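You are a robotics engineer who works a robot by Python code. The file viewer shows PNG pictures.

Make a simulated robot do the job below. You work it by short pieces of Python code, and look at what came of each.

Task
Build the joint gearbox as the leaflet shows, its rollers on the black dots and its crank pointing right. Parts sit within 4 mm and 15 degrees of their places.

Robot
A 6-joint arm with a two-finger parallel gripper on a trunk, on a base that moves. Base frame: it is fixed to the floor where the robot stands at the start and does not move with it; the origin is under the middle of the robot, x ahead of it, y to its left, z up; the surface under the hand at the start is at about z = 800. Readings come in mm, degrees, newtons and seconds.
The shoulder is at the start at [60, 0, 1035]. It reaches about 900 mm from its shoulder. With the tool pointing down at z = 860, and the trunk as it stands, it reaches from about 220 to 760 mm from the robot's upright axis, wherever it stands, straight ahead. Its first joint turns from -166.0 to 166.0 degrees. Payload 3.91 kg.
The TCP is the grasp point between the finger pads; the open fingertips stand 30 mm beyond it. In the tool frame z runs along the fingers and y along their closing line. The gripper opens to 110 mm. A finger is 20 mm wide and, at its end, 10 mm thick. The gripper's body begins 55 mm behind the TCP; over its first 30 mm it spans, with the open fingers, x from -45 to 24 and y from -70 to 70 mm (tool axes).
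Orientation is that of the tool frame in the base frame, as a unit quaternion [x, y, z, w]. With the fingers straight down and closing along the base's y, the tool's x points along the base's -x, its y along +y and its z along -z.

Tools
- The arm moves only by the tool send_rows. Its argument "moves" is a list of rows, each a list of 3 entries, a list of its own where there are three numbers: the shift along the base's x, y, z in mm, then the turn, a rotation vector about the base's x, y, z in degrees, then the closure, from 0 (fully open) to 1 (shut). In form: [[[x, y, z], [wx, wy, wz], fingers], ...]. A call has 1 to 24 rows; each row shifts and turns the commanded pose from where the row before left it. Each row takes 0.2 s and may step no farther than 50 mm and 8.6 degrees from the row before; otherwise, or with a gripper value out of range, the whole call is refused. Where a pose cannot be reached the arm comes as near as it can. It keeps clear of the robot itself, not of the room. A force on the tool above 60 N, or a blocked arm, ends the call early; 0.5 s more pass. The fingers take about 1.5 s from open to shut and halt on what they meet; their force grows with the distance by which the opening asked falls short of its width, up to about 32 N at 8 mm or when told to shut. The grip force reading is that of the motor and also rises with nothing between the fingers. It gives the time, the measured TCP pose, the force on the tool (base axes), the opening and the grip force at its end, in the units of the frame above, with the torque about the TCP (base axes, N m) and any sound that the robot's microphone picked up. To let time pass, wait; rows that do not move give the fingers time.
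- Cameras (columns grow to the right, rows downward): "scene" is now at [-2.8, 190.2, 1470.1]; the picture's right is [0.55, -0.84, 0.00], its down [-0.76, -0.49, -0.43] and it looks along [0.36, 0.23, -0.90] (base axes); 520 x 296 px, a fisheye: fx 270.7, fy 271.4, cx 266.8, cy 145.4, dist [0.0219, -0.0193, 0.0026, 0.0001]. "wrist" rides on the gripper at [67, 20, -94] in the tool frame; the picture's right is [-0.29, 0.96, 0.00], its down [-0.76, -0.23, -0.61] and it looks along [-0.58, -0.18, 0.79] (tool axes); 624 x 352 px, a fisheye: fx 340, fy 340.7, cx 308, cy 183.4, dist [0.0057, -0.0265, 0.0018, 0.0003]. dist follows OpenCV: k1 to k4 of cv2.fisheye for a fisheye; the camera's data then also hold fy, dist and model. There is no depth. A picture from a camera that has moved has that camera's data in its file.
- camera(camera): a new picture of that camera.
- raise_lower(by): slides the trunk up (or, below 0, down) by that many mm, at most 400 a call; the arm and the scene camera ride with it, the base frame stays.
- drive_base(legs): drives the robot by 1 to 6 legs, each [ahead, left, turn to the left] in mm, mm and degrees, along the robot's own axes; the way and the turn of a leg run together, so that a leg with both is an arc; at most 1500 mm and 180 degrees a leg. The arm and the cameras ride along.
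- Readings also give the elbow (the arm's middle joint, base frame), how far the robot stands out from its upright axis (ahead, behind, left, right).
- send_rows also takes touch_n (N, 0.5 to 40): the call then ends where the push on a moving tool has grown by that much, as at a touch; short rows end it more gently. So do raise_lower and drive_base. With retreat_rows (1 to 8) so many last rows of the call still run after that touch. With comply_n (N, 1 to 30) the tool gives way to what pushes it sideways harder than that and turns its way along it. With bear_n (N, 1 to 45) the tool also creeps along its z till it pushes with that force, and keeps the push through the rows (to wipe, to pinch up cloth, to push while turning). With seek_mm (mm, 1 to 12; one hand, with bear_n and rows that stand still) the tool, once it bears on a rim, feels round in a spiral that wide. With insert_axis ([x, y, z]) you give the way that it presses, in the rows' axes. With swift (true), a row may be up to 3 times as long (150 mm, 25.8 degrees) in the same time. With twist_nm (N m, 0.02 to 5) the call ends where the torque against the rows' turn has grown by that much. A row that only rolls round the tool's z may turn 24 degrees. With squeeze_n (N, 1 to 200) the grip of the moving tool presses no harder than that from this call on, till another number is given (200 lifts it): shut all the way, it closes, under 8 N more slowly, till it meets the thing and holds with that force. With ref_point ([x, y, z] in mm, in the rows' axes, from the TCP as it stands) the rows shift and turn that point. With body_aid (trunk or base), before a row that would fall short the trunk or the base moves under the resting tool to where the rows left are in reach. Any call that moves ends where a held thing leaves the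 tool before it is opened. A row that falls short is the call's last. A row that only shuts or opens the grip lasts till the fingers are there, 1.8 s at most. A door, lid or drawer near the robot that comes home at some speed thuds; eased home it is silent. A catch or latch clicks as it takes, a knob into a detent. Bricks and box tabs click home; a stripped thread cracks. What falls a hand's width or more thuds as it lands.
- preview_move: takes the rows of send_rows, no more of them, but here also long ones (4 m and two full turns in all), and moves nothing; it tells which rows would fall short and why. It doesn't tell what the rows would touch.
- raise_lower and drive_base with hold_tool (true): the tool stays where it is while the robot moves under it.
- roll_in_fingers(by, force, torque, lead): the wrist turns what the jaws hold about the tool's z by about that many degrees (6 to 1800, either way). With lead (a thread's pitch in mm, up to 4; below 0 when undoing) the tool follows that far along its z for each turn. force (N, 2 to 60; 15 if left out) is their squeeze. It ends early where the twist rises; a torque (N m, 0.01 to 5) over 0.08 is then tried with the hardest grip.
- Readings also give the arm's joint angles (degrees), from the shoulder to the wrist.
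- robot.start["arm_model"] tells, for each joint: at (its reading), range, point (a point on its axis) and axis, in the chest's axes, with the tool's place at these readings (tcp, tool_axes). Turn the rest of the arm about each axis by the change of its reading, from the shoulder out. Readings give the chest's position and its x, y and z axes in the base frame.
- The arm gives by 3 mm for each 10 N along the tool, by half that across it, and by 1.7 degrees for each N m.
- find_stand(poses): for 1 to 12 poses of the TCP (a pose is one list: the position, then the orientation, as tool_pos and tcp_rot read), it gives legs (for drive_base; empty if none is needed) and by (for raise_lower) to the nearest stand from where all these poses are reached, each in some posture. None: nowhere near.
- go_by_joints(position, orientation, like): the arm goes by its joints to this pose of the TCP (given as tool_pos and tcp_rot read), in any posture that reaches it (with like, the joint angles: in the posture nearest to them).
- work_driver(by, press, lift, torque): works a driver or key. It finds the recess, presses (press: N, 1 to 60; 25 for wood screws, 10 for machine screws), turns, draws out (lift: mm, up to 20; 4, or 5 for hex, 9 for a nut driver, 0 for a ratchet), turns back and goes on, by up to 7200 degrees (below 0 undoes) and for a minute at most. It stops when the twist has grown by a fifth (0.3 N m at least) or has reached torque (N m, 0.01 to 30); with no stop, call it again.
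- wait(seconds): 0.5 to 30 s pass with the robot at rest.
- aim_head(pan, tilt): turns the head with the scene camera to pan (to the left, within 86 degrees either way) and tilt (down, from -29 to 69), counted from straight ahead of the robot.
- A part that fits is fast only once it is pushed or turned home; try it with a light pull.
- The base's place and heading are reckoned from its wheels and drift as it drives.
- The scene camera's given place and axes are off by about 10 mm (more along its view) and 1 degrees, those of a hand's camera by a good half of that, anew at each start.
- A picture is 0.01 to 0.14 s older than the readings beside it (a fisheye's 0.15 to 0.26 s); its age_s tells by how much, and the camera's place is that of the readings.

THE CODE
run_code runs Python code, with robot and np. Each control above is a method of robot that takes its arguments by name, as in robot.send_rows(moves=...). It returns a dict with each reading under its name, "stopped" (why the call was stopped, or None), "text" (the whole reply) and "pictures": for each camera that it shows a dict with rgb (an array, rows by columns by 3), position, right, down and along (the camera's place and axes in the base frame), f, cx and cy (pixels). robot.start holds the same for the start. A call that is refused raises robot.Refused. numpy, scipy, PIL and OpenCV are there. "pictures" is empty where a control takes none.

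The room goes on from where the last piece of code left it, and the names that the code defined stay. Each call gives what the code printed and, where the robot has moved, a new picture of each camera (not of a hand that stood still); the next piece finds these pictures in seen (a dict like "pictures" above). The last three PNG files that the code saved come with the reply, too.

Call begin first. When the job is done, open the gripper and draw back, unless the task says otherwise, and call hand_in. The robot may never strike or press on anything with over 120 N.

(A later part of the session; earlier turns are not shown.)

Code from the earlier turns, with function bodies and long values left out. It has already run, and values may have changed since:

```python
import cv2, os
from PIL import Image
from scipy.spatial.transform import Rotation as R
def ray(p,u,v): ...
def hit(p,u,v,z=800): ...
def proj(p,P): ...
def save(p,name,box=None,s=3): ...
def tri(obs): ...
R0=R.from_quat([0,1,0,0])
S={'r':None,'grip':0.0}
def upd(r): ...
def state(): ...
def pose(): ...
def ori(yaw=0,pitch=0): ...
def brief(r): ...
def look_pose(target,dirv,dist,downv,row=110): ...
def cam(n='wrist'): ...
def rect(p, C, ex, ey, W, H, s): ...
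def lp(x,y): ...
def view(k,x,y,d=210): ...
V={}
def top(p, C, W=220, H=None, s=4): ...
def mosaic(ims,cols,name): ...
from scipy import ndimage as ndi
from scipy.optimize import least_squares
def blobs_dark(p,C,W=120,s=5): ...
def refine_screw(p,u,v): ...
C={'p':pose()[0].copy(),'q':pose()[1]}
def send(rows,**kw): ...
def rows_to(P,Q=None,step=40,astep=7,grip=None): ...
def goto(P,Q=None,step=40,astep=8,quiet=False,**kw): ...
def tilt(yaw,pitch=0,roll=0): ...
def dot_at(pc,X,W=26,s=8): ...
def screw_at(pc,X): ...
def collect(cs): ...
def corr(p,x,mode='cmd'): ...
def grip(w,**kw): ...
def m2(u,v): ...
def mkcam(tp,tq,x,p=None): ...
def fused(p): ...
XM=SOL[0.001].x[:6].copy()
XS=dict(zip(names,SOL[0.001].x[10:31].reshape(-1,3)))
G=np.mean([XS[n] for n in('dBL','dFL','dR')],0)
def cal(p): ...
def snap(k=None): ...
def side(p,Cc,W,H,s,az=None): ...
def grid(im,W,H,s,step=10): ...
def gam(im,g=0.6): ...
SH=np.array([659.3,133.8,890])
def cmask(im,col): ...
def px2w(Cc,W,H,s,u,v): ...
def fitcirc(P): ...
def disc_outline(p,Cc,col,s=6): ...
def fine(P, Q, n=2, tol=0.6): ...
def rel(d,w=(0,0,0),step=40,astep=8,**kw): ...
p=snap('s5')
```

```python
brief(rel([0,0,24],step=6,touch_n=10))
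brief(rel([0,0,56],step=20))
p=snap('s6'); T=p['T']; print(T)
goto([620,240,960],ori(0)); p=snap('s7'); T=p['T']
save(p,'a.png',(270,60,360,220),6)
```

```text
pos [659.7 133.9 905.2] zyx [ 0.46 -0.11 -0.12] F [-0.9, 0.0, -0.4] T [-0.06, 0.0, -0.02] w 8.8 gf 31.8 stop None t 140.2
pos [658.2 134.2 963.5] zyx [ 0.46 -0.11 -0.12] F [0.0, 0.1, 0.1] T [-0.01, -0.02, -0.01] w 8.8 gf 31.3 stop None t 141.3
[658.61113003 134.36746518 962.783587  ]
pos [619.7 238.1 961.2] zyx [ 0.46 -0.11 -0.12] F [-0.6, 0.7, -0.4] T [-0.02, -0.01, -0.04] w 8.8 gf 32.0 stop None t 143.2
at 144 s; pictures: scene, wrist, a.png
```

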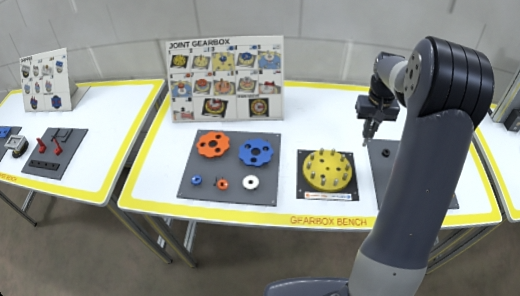

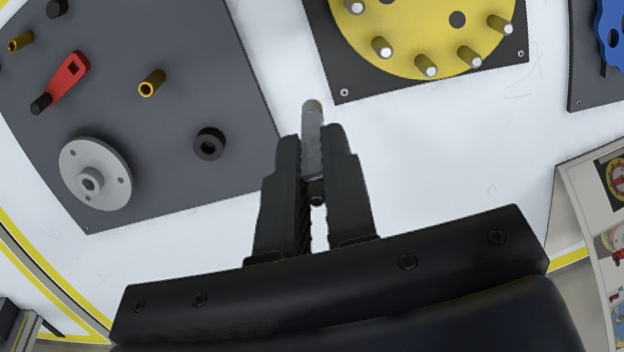

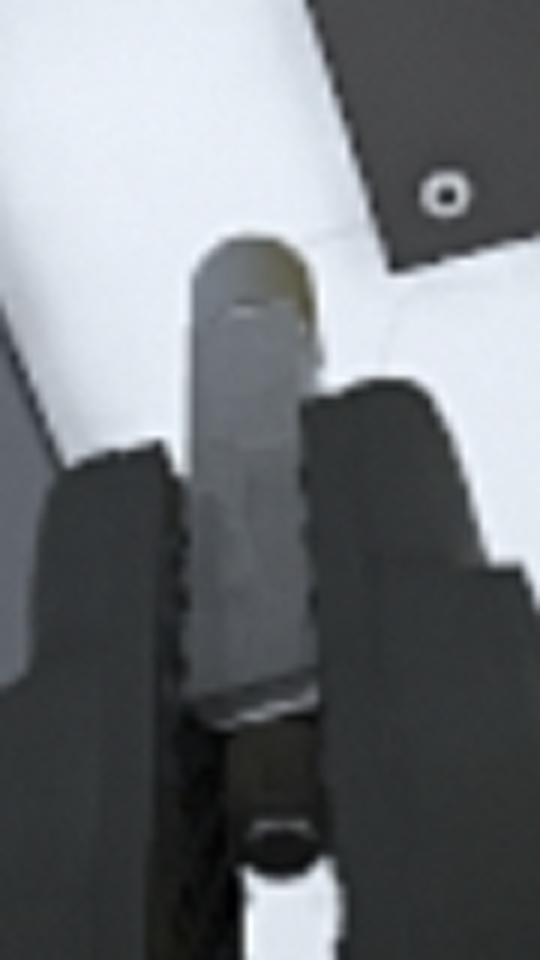

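```python
def locg(p,use=None,verbose=False):
    O=[]
    for n,X in XS.items():
        if use and n[0] not in use: continue
        try: uv=(dot_at if n[0]=='d' else screw_at)(p,X)
        except Exception: uv=None
        if uv is not None: O.append((n,uv))
    if not O: 
        print('no features'); return p
    def res(d):
        c=mkcam(p['T']+d[:3],R.from_rotvec(d[3:],degrees=True)*p['Q'],XM)
        return np.concatenate([(proj(c,XS[n])[0]-uv)/(0.2 if n[0]=='d' else 0.35) for n,uv in O]+[d/[.6,.6,.5,.1,.1,.1]])
    s_=least_squares(res,np.zeros(6),loss='soft_l1'); d=s_.x
    T=p['T']+d[:3];Q=R.from_rotvec(d[3:],degrees=True)*p['Q']
    c=mkcam(T,Q,XM,p); c['T'],c['Q']=T,Q
    if verbose: print('locg',[n for n,_ in O],d.round(2),'cost',round(s_.cost,1))
    return c
def circ(c,r,n=60,Q=None):
    t=np.linspace(0,2*np.pi,n); P=np.c_[r*np.cos(t),r*np.sin(t),0*t]
    return (Q.apply(P) if Q is not None else P)+c
def over(p,curves,box,s=6,g=0.7,dots=True):
    im=cv2.resize(gam(p['rgb'][box[1]:box[3],box[0]:box[2]],g),None,fx=s,fy=s,interpolation=cv2.INTER_CUBIC)
    cols=[(255,0,0),(0,255,0),(0,255,255),(255,0,255),(255,255,255)]
    for i,P in enumerate(curves):
        uv=(proj(p,P)+.5-box[:2])*s-.5
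        for u,v in uv: cv2.circle(im,(int(round(u)),int(round(v))),1,cols[i%5],-1)
    return im
def tl(p,v): return p['T']+p['Q'].apply(v)
def put(im,n='a.png'): Image.fromarray(im).save(n)
def servo(target,off,Q,n=4,tol=0.3,use=None):
    # bring the tool point off to target, using the gearbox's marks
    for i in range(n+1):
        p=locg(snap(),use); e=np.array(target)-tl(p,off); ew=(Q*p['Q'].inv()).as_rotvec(degrees=True)
        print(' servo',e.round(2),ew.round(2))
        if (np.linalg.norm(e[:2])<tol and abs(e[2])<1.5 and np.linalg.norm(ew)<0.5) or i==n: break
        dw=ew*0.7 if np.linalg.norm(ew)>0.25 else ew*0
        e2=e-np.cross(np.radians(dw),p['Q'].apply(off))
        send([[e2.tolist(),dw.tolist(),S['grip']]])
    return p
a=over(p,[circ(tl(p,[0,0,74]),5.5,40,p['Q']),circ(tl(p,[0,0,-9.5]),3,20,p['Q'])],(280,80,350,220))
goto([G[0],G[1],960],ori(0.5),quiet=True)
goto([G[0],G[1],905],ori(0.5),quiet=True)
p=servo([G[0],G[1],905-76],[0,0,76],ori(0.5))
b=over(p,[circ(G,6,40),circ(tl(p,[0,0,74]),5.5,40,p['Q'])],(280,60,350,200))
mosaic([a,b],2,'a.png')
```

```text
servo [-1.05 -0.94 -1.23] [0.16 0.07 0.17]
 servo [-0.07  0.2  -0.18] [0.15 0.1  0.14]
at 147 s; pictures: scene, wrist, a.png
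```

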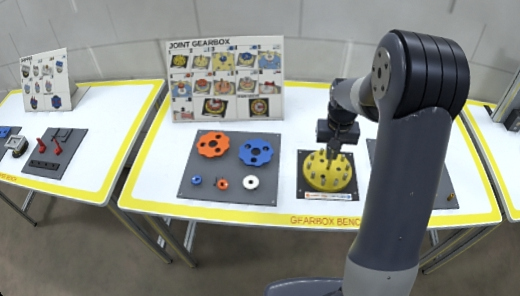

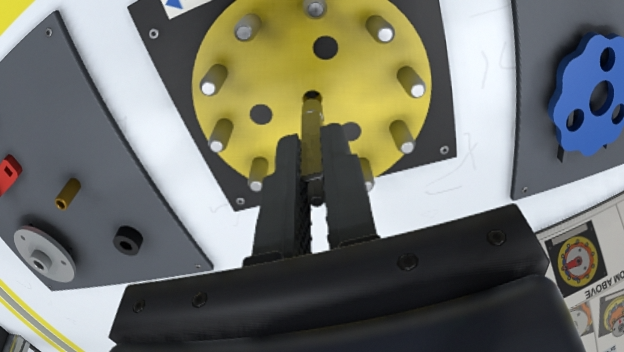

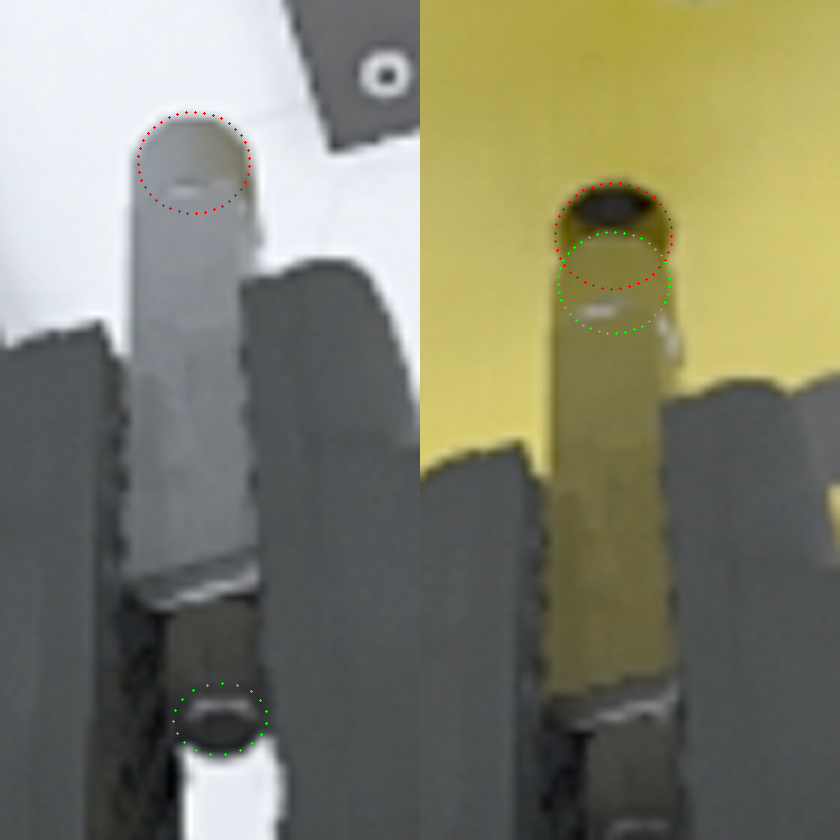

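```python
brief(rel([0,0,-14],step=2,touch_n=4))
p=locg(snap()); print(p['T'],tl(p,[0,0,76]),S['r'].get('mean force'))
```

```text
pos [575.9 341.7 892.7] zyx [ 0.46  0.   -0.11] F [0.3, 0.7, -0.7] T [0.02, 0.02, -0.02] w 8.8 gf 32.8 stop stopped in row 7: the force on the tool changed by as much as was asked; the commanded pose now lies on the row's line, as far along as the tool got t 149.4
[575.86577725 342.39095862 892.57705496] [575.95109081 342.24263296 816.57724759] [0.11, -0.01, -0.74]
at 150 s; pictures: scene, wrist
```

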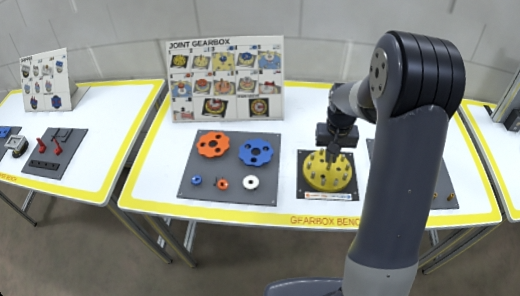

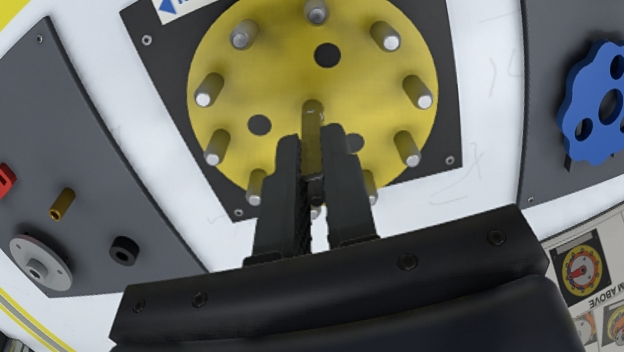

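```python
brief(rel([0.9,0.1,0.3]))
p=locg(snap()); print(p['T'],tl(p,[0,0,76]),S['r'].get('mean force'))
brief(rel([0,0,-8],step=1,touch_n=6))
p=locg(snap()); print(p['T'],tl(p,[0,0,76]),S['r'].get('mean force'))
put(over(p,[circ(G,6,40),circ(tl(p,[0,0,73]),5.5,40,p['Q'])],(280,60,350,200)))
```

```text
pos [576.1 342.3 893.7] zyx [ 0.46 -0.11 -0.12] F [0.2, 0.2, 0.0] T [-0.01, 0.01, 0.08] w 8.8 gf 31.7 stop None t 150.3
[576.66342779 341.89677406 892.92424231] [576.74917871 341.71989646 816.92449651] [0.05, 0.0, -0.5]
pos [576.3 341.9 885.8] zyx [ 0.34 -0.11 -0.  ] F [0.3, 2.2, -0.1] T [0.19, -0.02, -0.03] w 8.8 gf 32.4 stop None t 152.8
[577.20352291 342.08158241 885.02958035] [577.38513109 342.17096455 809.02984989] [0.66, 2.52, -0.14]
at 153 s; pictures: scene, wrist, a.png
```

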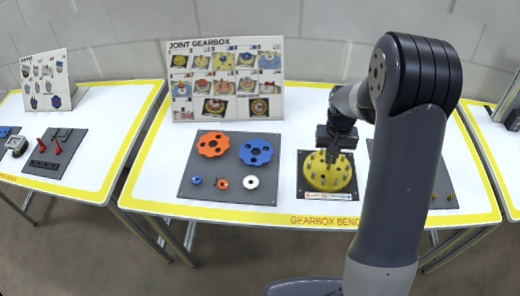

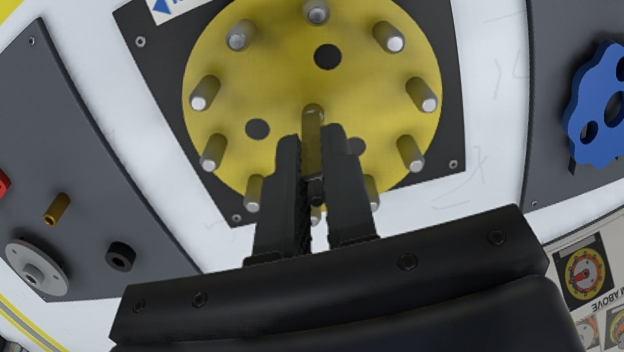

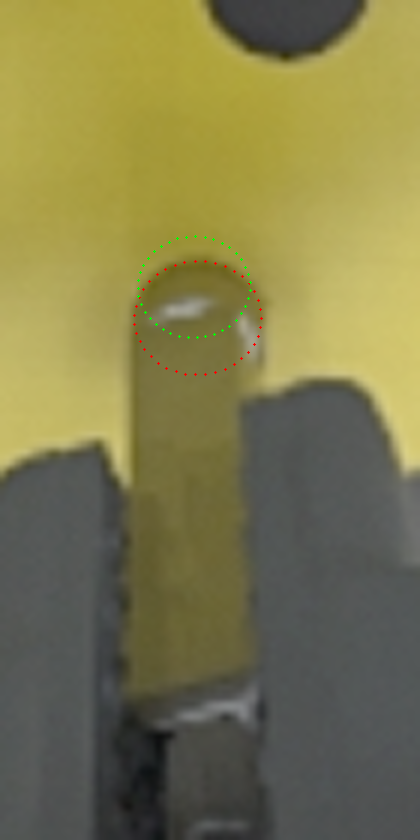

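```python
rel([0.1,0.5,0])
brief(rel([0,0,-10],step=1,touch_n=8))
p=locg(snap()); print(p['T'],(p['Q']*R0.inv()).as_euler('ZYX',degrees=True),S['r'].get('mean force'))
put(over(p,[circ(G,6,40),circ(tl(p,[0,0,73]),5.5,40,p['Q'])],(280,60,350,200)))
```

```text
pos [577.  342.4 876.3] zyx [ 0.34 -0.11  0.11] F [0.8, 1.5, 2.1] T [0.15, -0.03, -0.01] w 8.8 gf 32.3 stop None t 156.0
[577.32235661 342.05997559 876.40328298] [ 0.33915004 -0.08881243  0.0560257 ] [0.76, 2.45, 2.37]
at 156 s; pictures: scene, wrist, a.png
```

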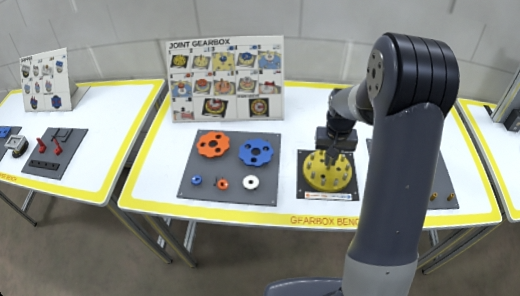

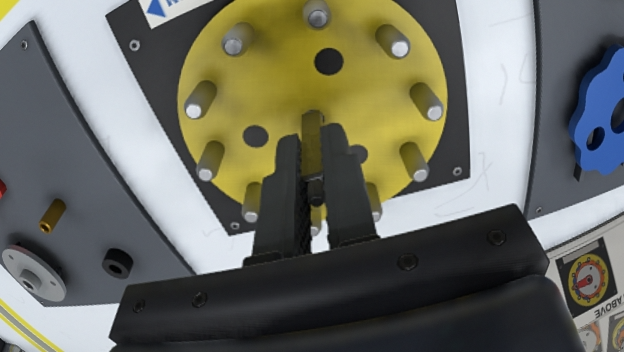

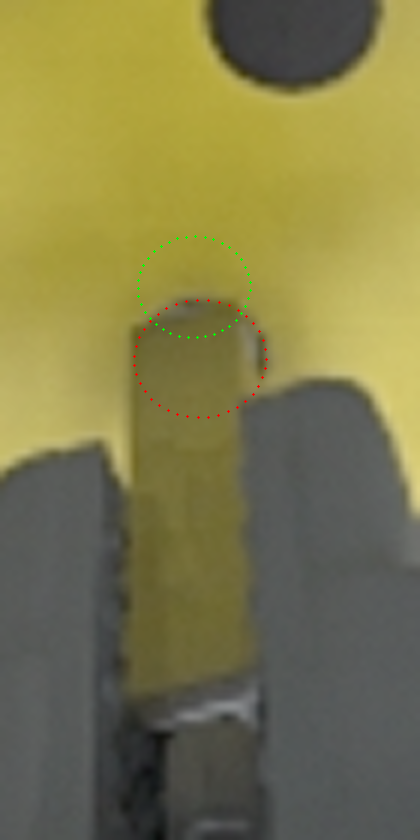

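```python
brief(rel([0,0,-4],step=0.5,touch_n=8))
p=locg(snap()); print(p['T'],S['r'].get('mean force'))
```

```text
pos [577.  342.4 876.3] zyx [ 0.34 -0.11  0.11] F [0.7, 1.9, -1.3] T [0.11, -0.05, -0.02] w 8.8 gf 31.6 stop stopped in row 7: the force on the tool changed by as much as was asked; the commanded pose now lies on the row's line, as far along as the tool got t 158.5
[577.31938772 342.07229696 876.45846401] [0.45, 1.79, -0.78]
at 159 s; pictures: scene, wrist
```

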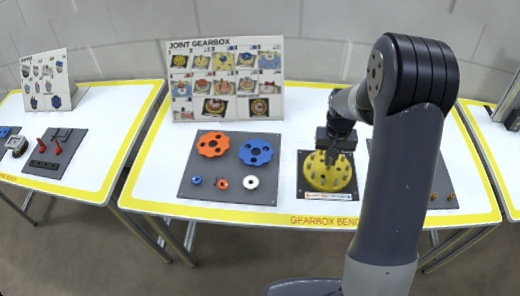

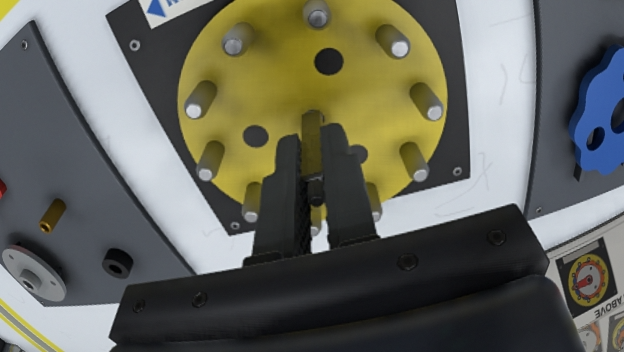

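```python
brief(grip(30))
brief(rel([0,0,60],step=20))
p=locg(snap('a0'),verbose=True)
goto([G[0]-40,G[1],930],ori(0,20),quiet=True); p2=locg(snap('a1'),verbose=True)
mosaic([grid(gam(side(q,[G[0],G[1],850],40,100,8)),40,100,8) for q in(p,p2)],2,'a.png')
grip(110)
goto([500,560,950],ori(0),quiet=True)
goto([510,700,900],ori(0,-15)); snap('m0')
goto([480,700,880],ori(0,25)); snap('m1')
mosaic([gam(V[k]['rgb']) for k in('m0','m1')],1,'b.png')
```

```text
pos [576.5 341.9 876.1] zyx [0.69 0.   0.  ] F [-0.1, 0.7, 0.8] T [-0.01, 0.0, 0.03] w 30.4 gf 0.1 stop None t 159.8
pos [576.3 341.8 936.4] zyx [ 0.69 -0.11 -0.  ] F [-0.1, 0.7, 0.1] T [-0.04, -0.02, 0.02] w 30.4 gf 0.1 stop None t 160.8
locg ['dFL', 'dR', 'sBL', 'sBR', 'sFR'] [-0.55 -0.33 -0.07 -0.02  0.01 -0.03] cost 0.8
locg ['dBL', 'dFL', 'dR', 'sBL', 'sBR', 'sFR'] [ 0.27 -0.83  0.19 -0.05 -0.05 -0.01] cost 2.4
pos [507.5 699.5 898.4] zyx [ 0.32 14.95 -0.19] F [0.1, 0.4, 0.0] T [0.01, -0.02, 0.01] w 109.9 gf 0.0 stop None t 167.4
pos [478.4 700.2 880.4] zyx [  0.3  -25.07  -0.3 ] F [-0.1, 0.2, 0.1] T [0.0, -0.01, 0.01] w 109.9 gf 0.1 stop None t 169.5
at 170 s; pictures: scene, wrist, a.png, b.png
```

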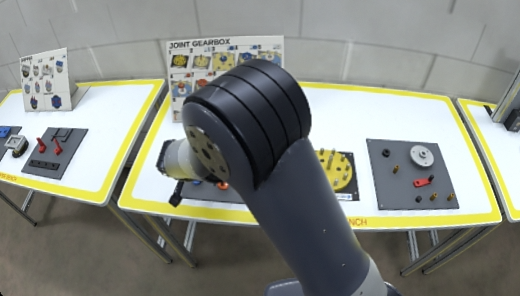

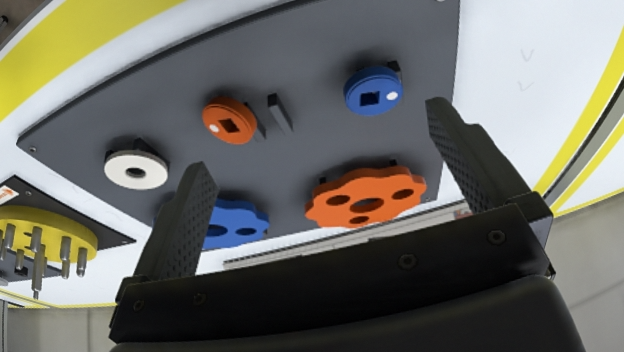

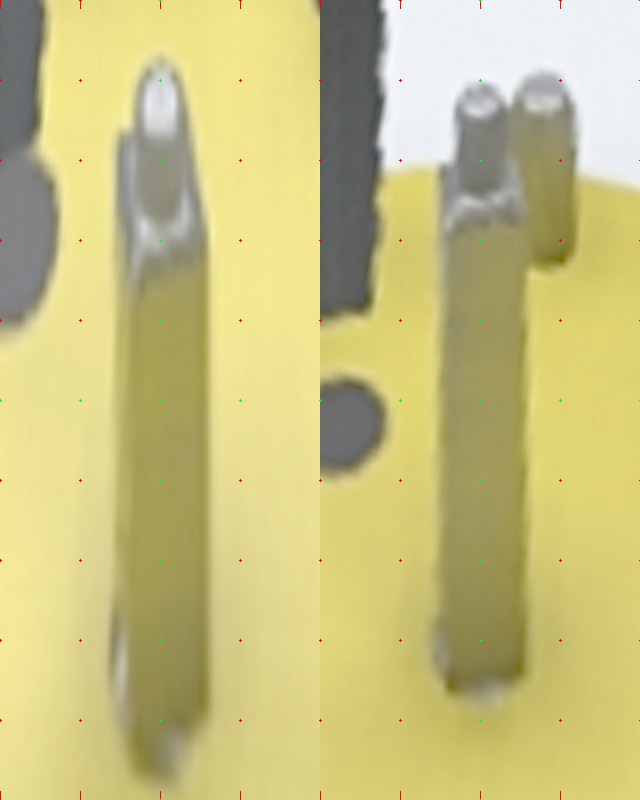

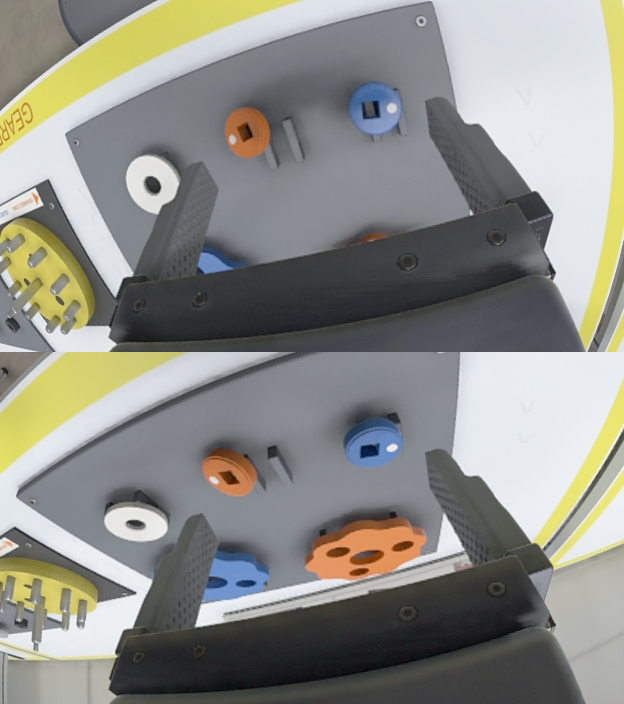

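```python
save(gam(V['m1']['rgb'],.75),'a.png',(190,50,420,160),6)
save(gam(V['m0']['rgb'],.75),'b.png',(210,70,420,180),6)
print('blue dot',tri([(V['l0'],519,48),(V['l1'],1013-624,76),(V['m0'],391.5,107.5),(V['m1'],392,96)]))
print('orange dot',tri([(V['l0'],383,62.5),(V['l1'],866.5-624,103.5),(V['m0'],233,140),(V['m1'],213.5,128)]))
BC=np.array([500,736,826.5])
mosaic([grid(gam(top(V[k],BC,44,44,10)),44,44,10,5) for k in('m0','l1','m1')],3,'c.png')
```

```text
blue dot (array([501.83226999, 745.57113843, 826.35790046]), [[-0.2, -0.6], [0.0, -0.5], [0.3, 0.9], [-0.1, 0.5]])
orange dot (array([496.51608785, 643.16198289, 818.51208218]), [[-0.8, -0.4], [1.3, 0.1], [-0.6, -0.3], [0.1, 0.5]])
at 170 s; pictures: a.png, b.png, c.png
```

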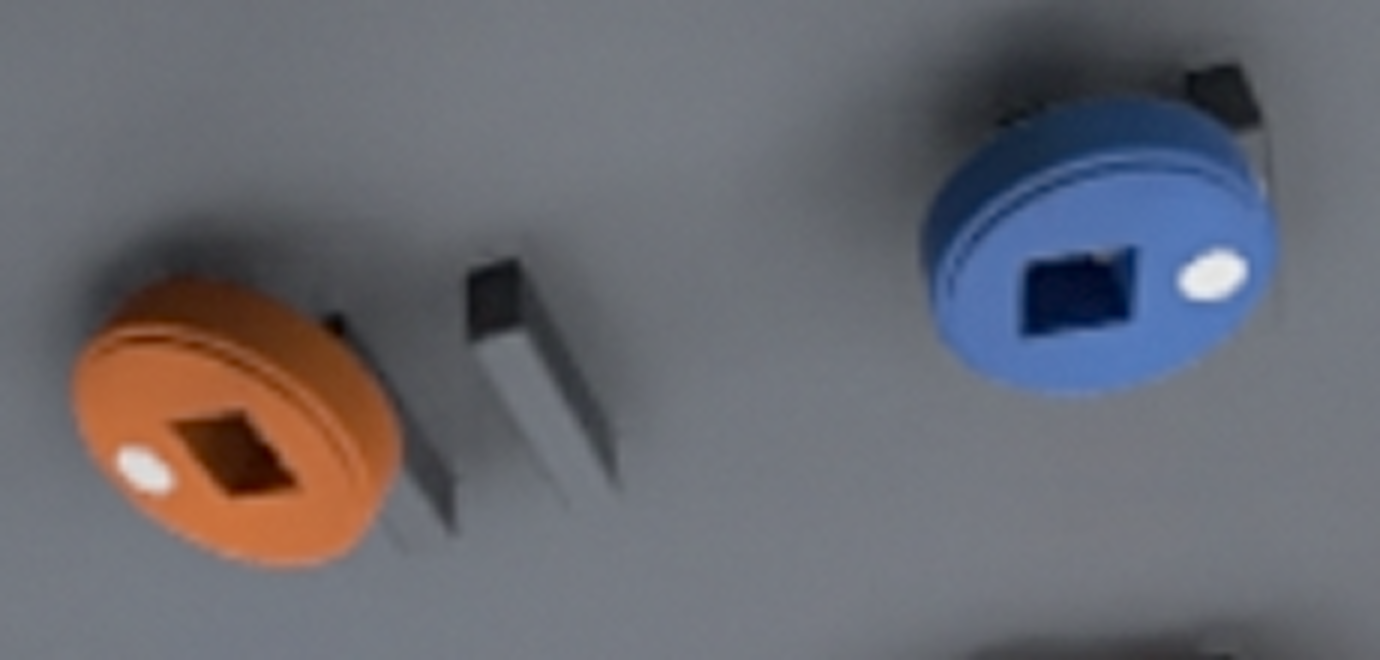

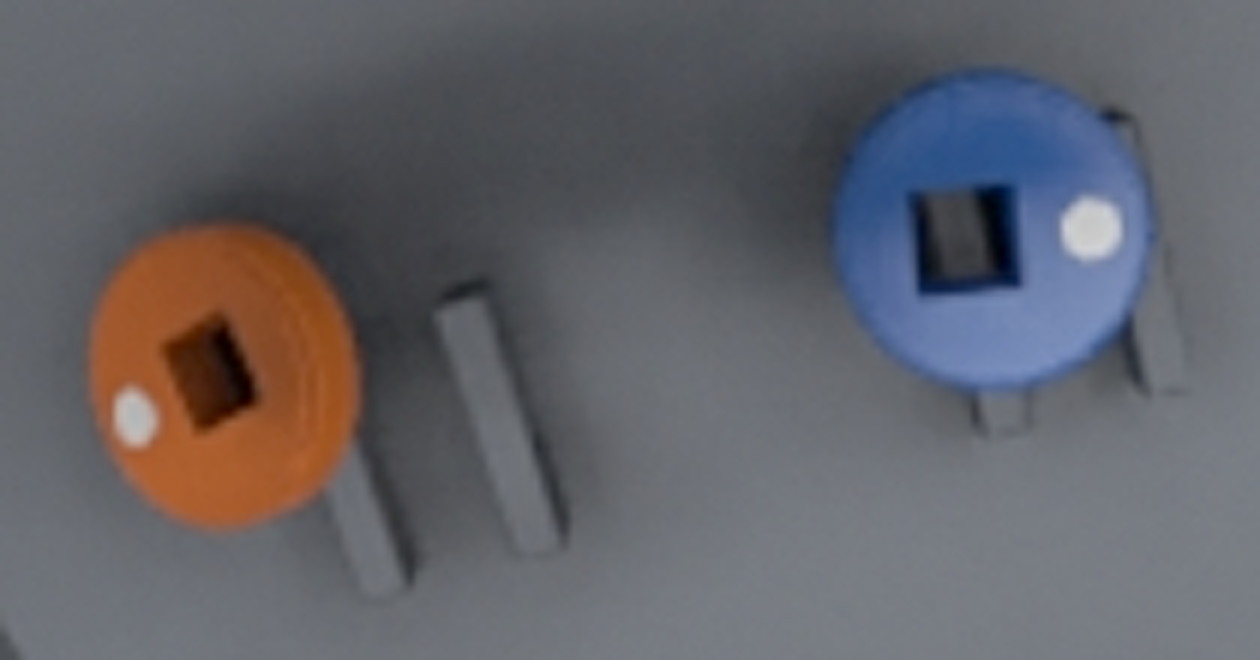

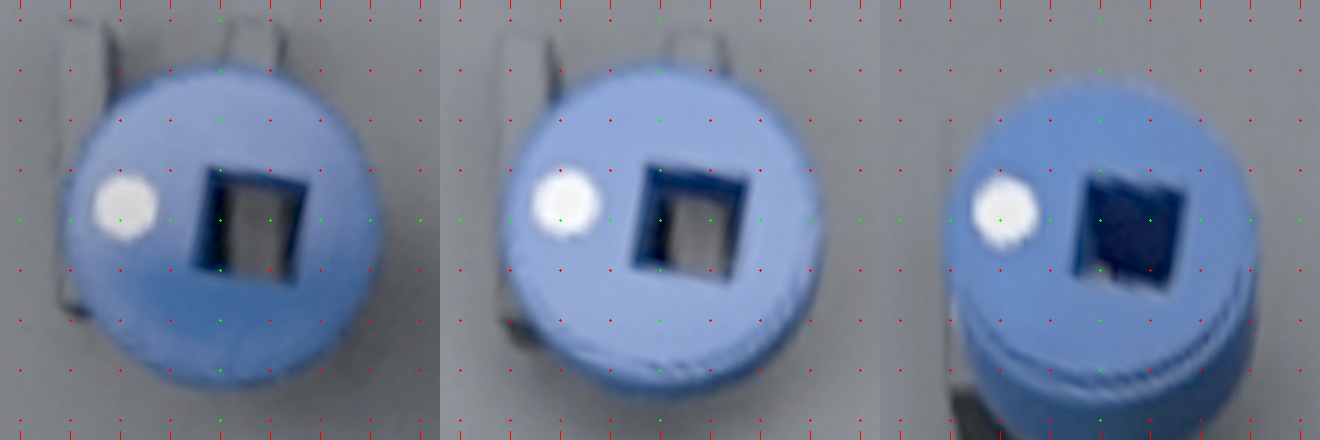

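```python
goto([500,736,930],ori(0),quiet=True)
grip(48)
goto([500,736,900],ori(90),quiet=True); snap('m2')
goto([499.8,735.8,885],ori(171.3),quiet=True)
p=fine([499.8,735.8,880],ori(171.3)); V['m3']=p; print(S['r']['joint angles'])
mosaic([grid(gam(top(V[k],BC,44,44,12)),44,44,12,5) for k in('m2','m3')],2,'c.png')
def white_dot(p,X,W=16,s=12):
    im=top(p,X,W,W,s).astype(float); v=ndi.gaussian_filter(im.min(2),1.5); m=v>(np.percentile(v,40)+np.percentile(v,95))/2
    lab,n=ndi.label(m); i=np.argmax(np.bincount(lab.ravel())[1:])+1; ys,xs=np.nonzero(lab==i)
    return np.r_[px2w(X,W,W,s,xs.mean(),ys.mean()),X[2]]
obs=[(V[k],*proj(V[k],white_dot(V[k],np.array([501.8,745.5,826.4])))[0]) for k in('l0','l1','m0','m1','m2','m3')]
print(tri(obs))
```

```text
T [499.09 734.84 879.28] err [0.71 0.96 0.72] [-0.29  0.17  0.01]
[-47.1, 53.8, 0.0, 65.1, 0.1, 60.7, -124.2]
(array([501.61999115, 745.37833714, 826.23576033]), [[-0.2, -0.5], [-0.1, -0.2], [-0.1, 0.3], [-0.2, 0.6], [-0.0, -0.2], [-0.9, 0.2]])
at 182 s; pictures: scene, wrist, c.png
```

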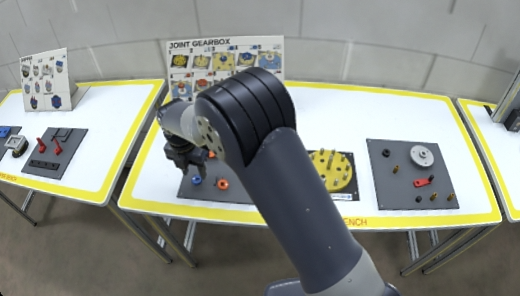

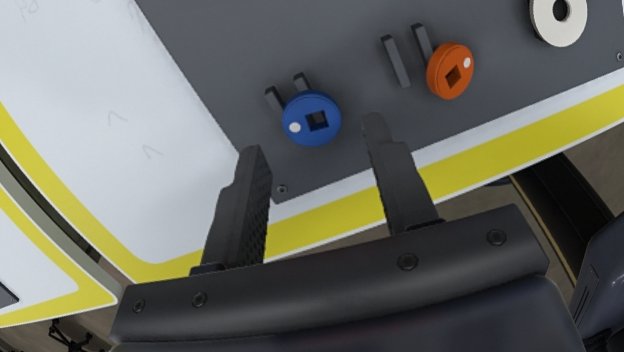

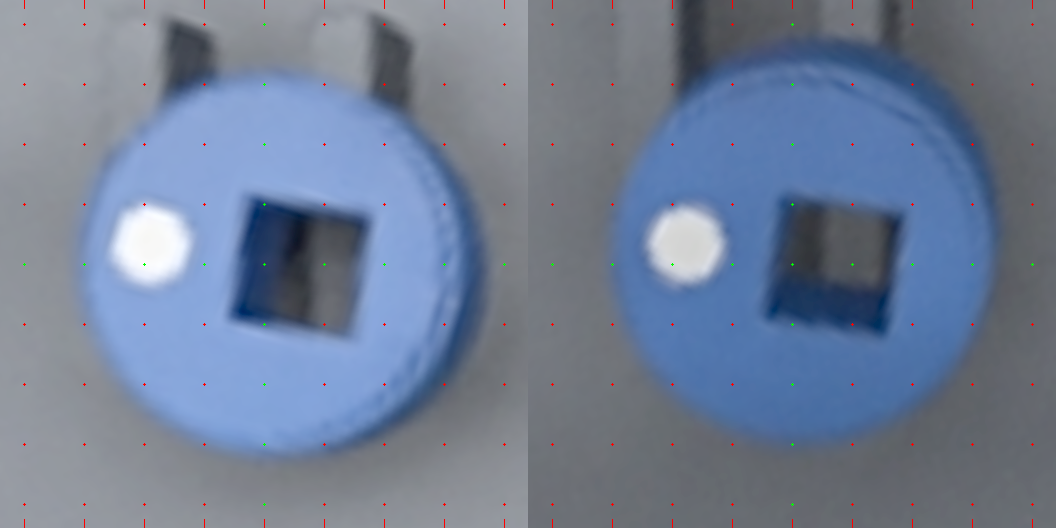

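```python
brief(goto([500.3,735.8,853],ori(171.2),step=10,touch_n=4))
p=fine([500.3,735.5,848],ori(171.2),n=1)
put(over(p,[circ([500.3,735.5,826.3],15,40),np.array([tl(p,[x,y,30]) for x in np.linspace(-10,10,11) for y in(-24,24)])],(230,80,400,190)))
```

```text
pos [499.5 733.5 853.2] zyx [ 1.714e+02  1.000e-01 -2.400e-01] F [-0.3, 0.1, -0.6] T [-0.03, -0.01, -0.02] w 47.8 gf 0.1 stop None t 183.2
pos [499.5 733.5 853.2] zyx [ 1.714e+02  1.000e-01 -2.400e-01] F [-0.3, 0.1, -0.6] T [-0.03, -0.01, -0.02] w 47.8 gf 0.1 stop None t 183.2
T [499.83 735.46 847.7 ] err [0.47 0.04 0.3 ] [-0.14  0.16 -0.11]
at 185 s; pictures: scene, wrist, a.png
```

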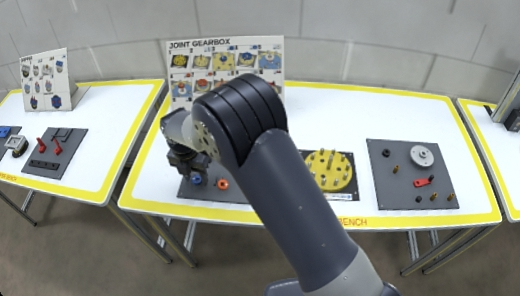

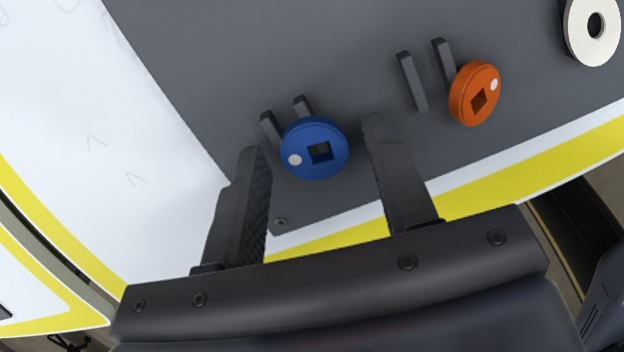

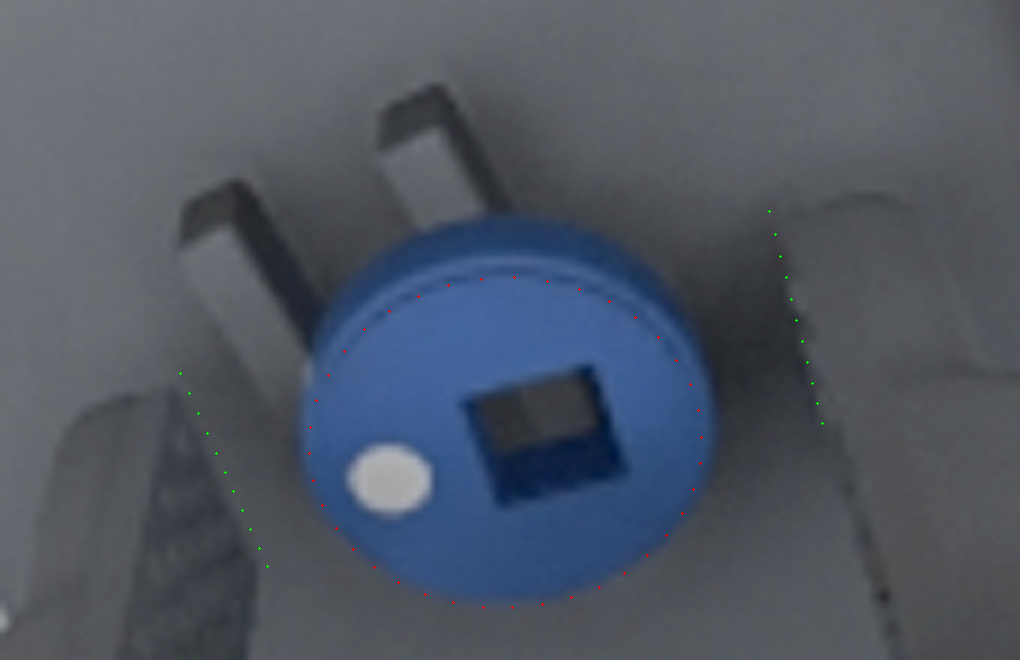

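```python
brief(grip(37))
brief(grip(0,squeeze_n=25))
p=snap('h0'); print(p['T'],S['r']['mean force'])
brief(rel([0,0,40],step=15))
p=snap('h1')
def tview(p,zt,W=44,H=None,s=12,c=(0,0)):
    # view of the tool plane z=zt: picture right = tool -y, down = tool +x
    Q=p['Q']; return rect(p,tl(p,[c[0],c[1],zt]),Q.apply([0,-1,0]),Q.apply([1,0,0]),W,H or W,s)
zt=V['h0']['T'][2]-826.3; print(zt)
mosaic([grid(gam(tview(V[k],zt)),44,44,12,5) for k in('h0','h1')],2,'a.png')
```

```text
pos [499.8 736.2 847.9] zyx [ 1.7128e+02 -1.0000e-02 -1.1000e-01] F [-0.3, -0.4, -0.2] T [0.0, 0.01, 0.01] w 36.8 gf 0.1 stop None t 186.0
pos [500.  737.  849.2] zyx [ 1.7128e+02 -1.0000e-01  2.4000e-01] F [-0.2, -0.6, 1.1] T [0.0, 0.01, -0.01] w 30.7 gf 25.3 stop None t 186.8
[500.43390418 736.83225774 848.32061747] [0.02, 0.1, 0.32]
pos [500.5 736.7 890.1] zyx [1.7128e+02 1.0000e-02 1.1000e-01] F [-0.3, -0.4, -1.3] T [-0.01, -0.01, -0.03] w 30.7 gf 25.1 stop None t 188.4
22.02061746721813
at 189 s; pictures: scene, wrist, a.png
```

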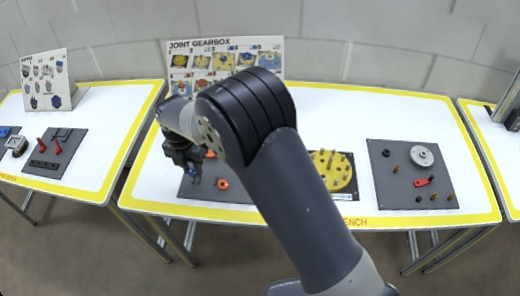

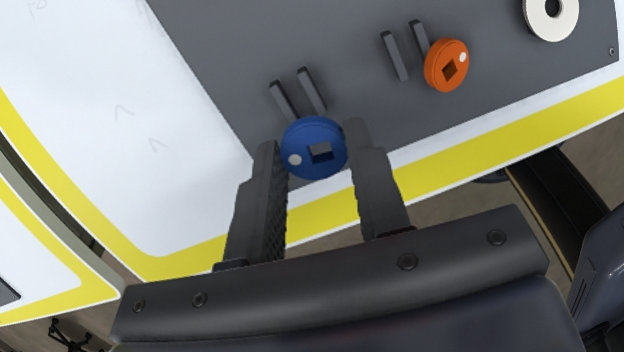

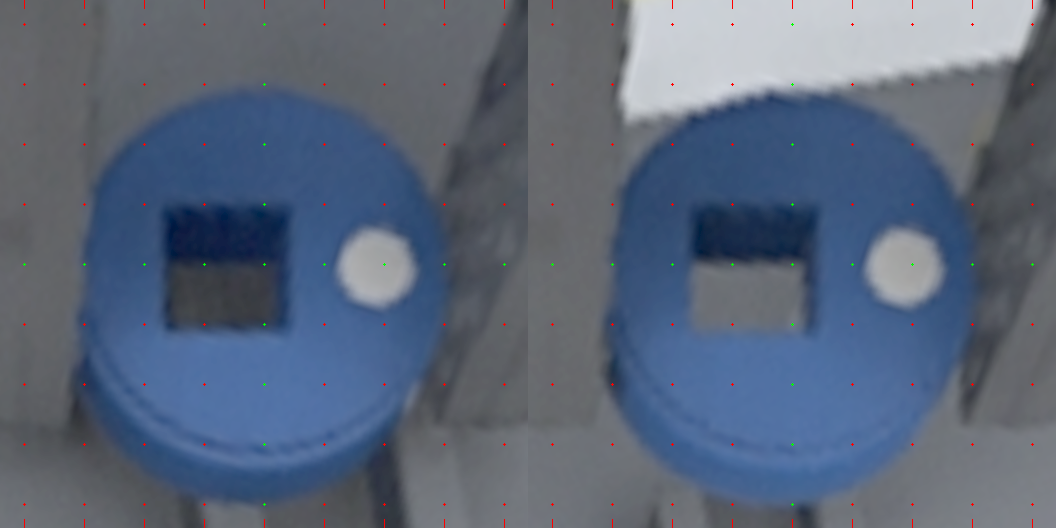

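```python
goto([500,700,960],ori(150),quiet=True)
goto([G[0],G[1]-3,960],ori(0.5),quiet=True)
goto([G[0],G[1]-3,922],ori(0.5),quiet=True)
OFF=[0.35,3.04,22]
p=servo([G[0],G[1],899],OFF,ori(0.5))
def sq(c,a,Q=None,n=8):
    t=np.linspace(-a/2,a/2,n); P=np.array([[x,s_*a/2,0] for x in t for s_ in(-1,1)]+[[s_*a/2,x,0] for x in t for s_ in(-1,1)])
    return (Q.apply(P) if Q is not None else P)+c
put(over(p,[circ([G[0],G[1],886],3,20),sq(tl(p,OFF),10.4,p['Q']),sq([G[0],G[1],874],9.6)],(260,80,380,190),8))
```

```text
servo [ 1.48  0.42 -0.17] [-0.    0.22  0.07]
 servo [-0.7   0.14  0.2 ] [0.01 0.26 0.08]
 servo [ 0.21  0.09 -0.66] [ 0.08 -0.33  0.08]
at 197 s; pictures: scene, wrist, a.png
```

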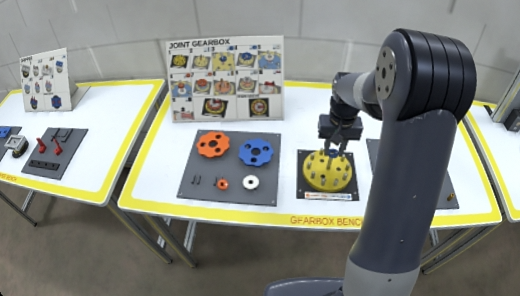

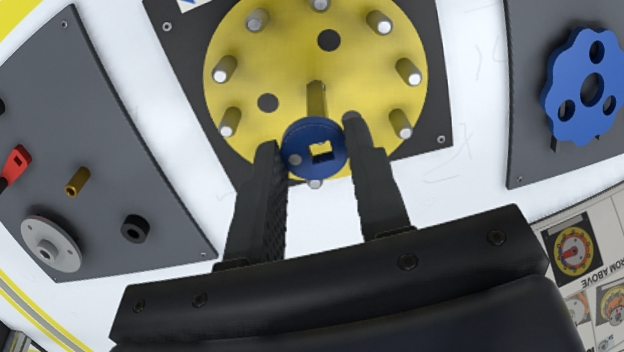

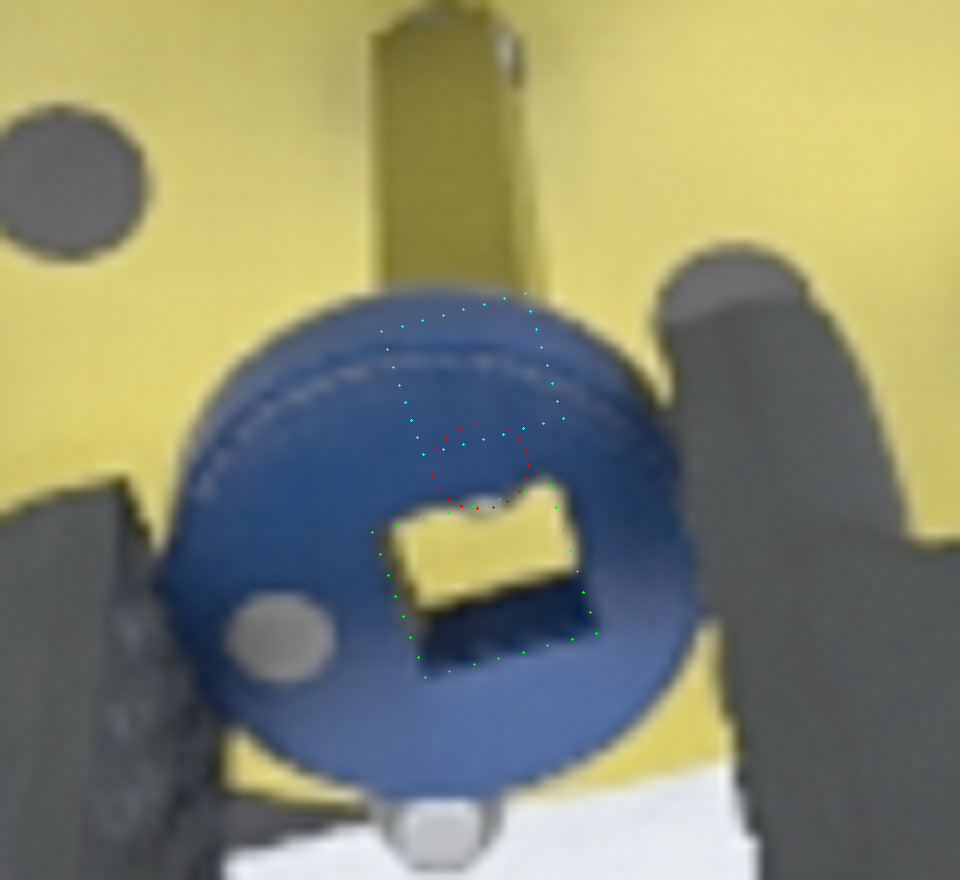

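```python
brief(rel([0,0,-14],step=3,touch_n=4))
p=servo([G[0],G[1],885.5],OFF,ori(0.5),n=2)
a=over(p,[circ([G[0],G[1],886],3,20),sq(tl(p,OFF),10.4,p['Q']),sq([G[0],G[1],874],9.6)],(280,100,360,190),8)
brief(rel([0,0,-12],step=1,touch_n=4))
p=locg(snap()); print(tl(p,OFF),S['r']['mean force'])
b=over(p,[circ([G[0],G[1],886],3,20),sq(tl(p,OFF),10.4,p['Q']),sq([G[0],G[1],874],9.6)],(280,100,360,190),8)
mosaic([a,b],2,'a.png')
```

```text
pos [575.3 338.4 907.8] zyx [ 0.46  0.34 -0.11] F [0.7, 0.6, -0.4] T [0.03, 0.01, 0.01] w 30.7 gf 24.6 stop None t 198.9
 servo [ 0.71  0.97 -0.05] [ 0.11 -0.3   0.1 ]
 servo [ 0.07 -0.49 -0.48] [0.06 0.12 0.04]
 servo [ 0.34  0.16 -0.01] [0.11 0.11 0.04]
pos [577.3 339.9 895.6] zyx [ 0.57  0.   -0.11] F [0.0, -0.2, 0.3] T [-0.02, 0.01, 0.01] w 30.7 gf 25.0 stop None t 204.2
[577.03349781 342.83957652 873.6390659 ] [-0.2, 0.1, -0.48]
at 205 s; pictures: scene, wrist, a.png
```

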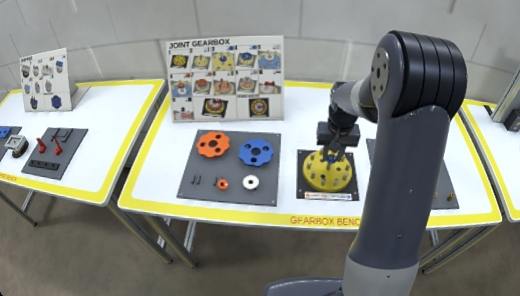

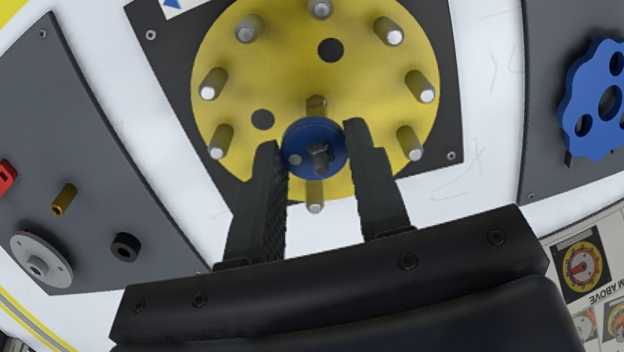

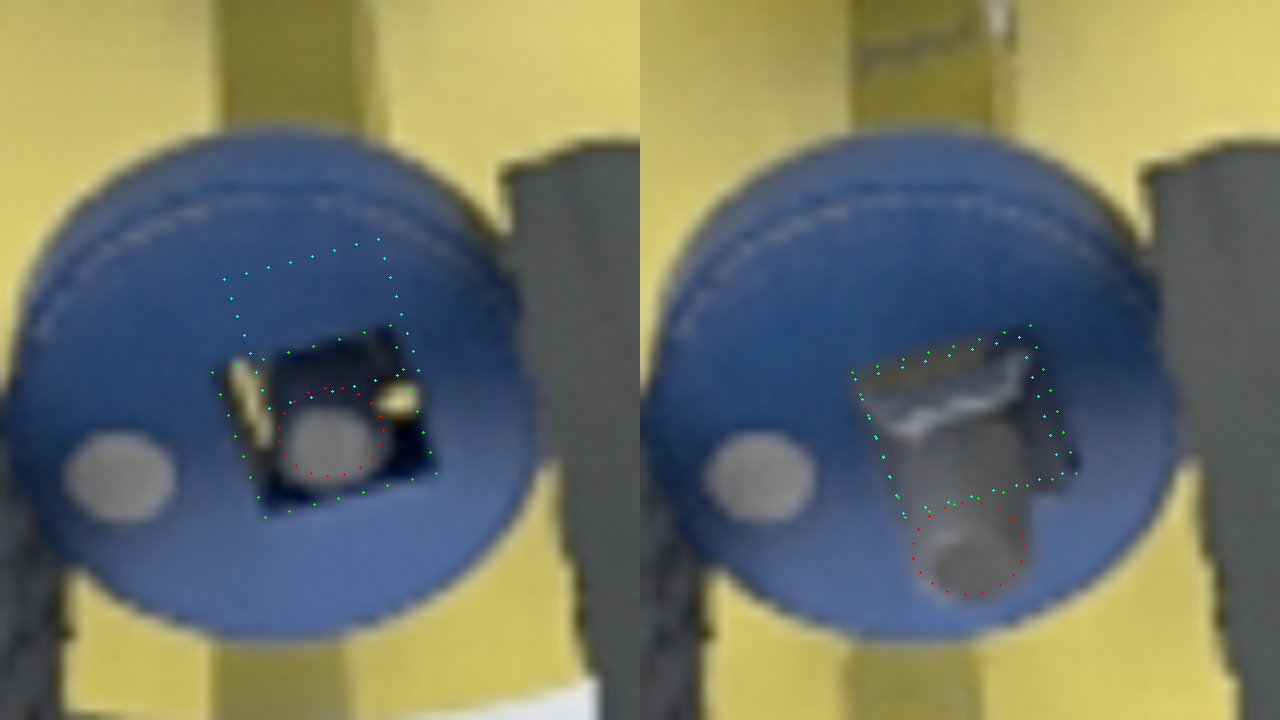

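```python
def slide(dz,step=2,touch=5):
    r=rel([0,0,dz],step=step,touch_n=touch); p=locg(snap()); print('stop' if r['stopped'] else 'ok',tl(p,OFF).round(2),'F',S['r']['mean force'],'T',S['r']['torque']); return p,r
p,r=slide(-20,3)
if not r['stopped']: p,r=slide(-18,3)
if not r['stopped']: p,r=slide(-12,1,6)
put(over(p,[sq(tl(p,OFF),10.4,p['Q'])],(240,80,400,220),6))
```

```text
ok [576.82 343.11 854.24] F [-0.04, 0.32, -0.34] T [0.02, 0.01, 0.02]
ok [577.08 343.04 835.25] F [-0.12, -0.21, -0.6] T [-0.02, -0.02, 0.01]
stop [576.99 342.21 828.36] F [0.45, 0.33, 0.65] T [0.01, 0.0, 0.0]
at 212 s; pictures: scene, wrist, a.png
```

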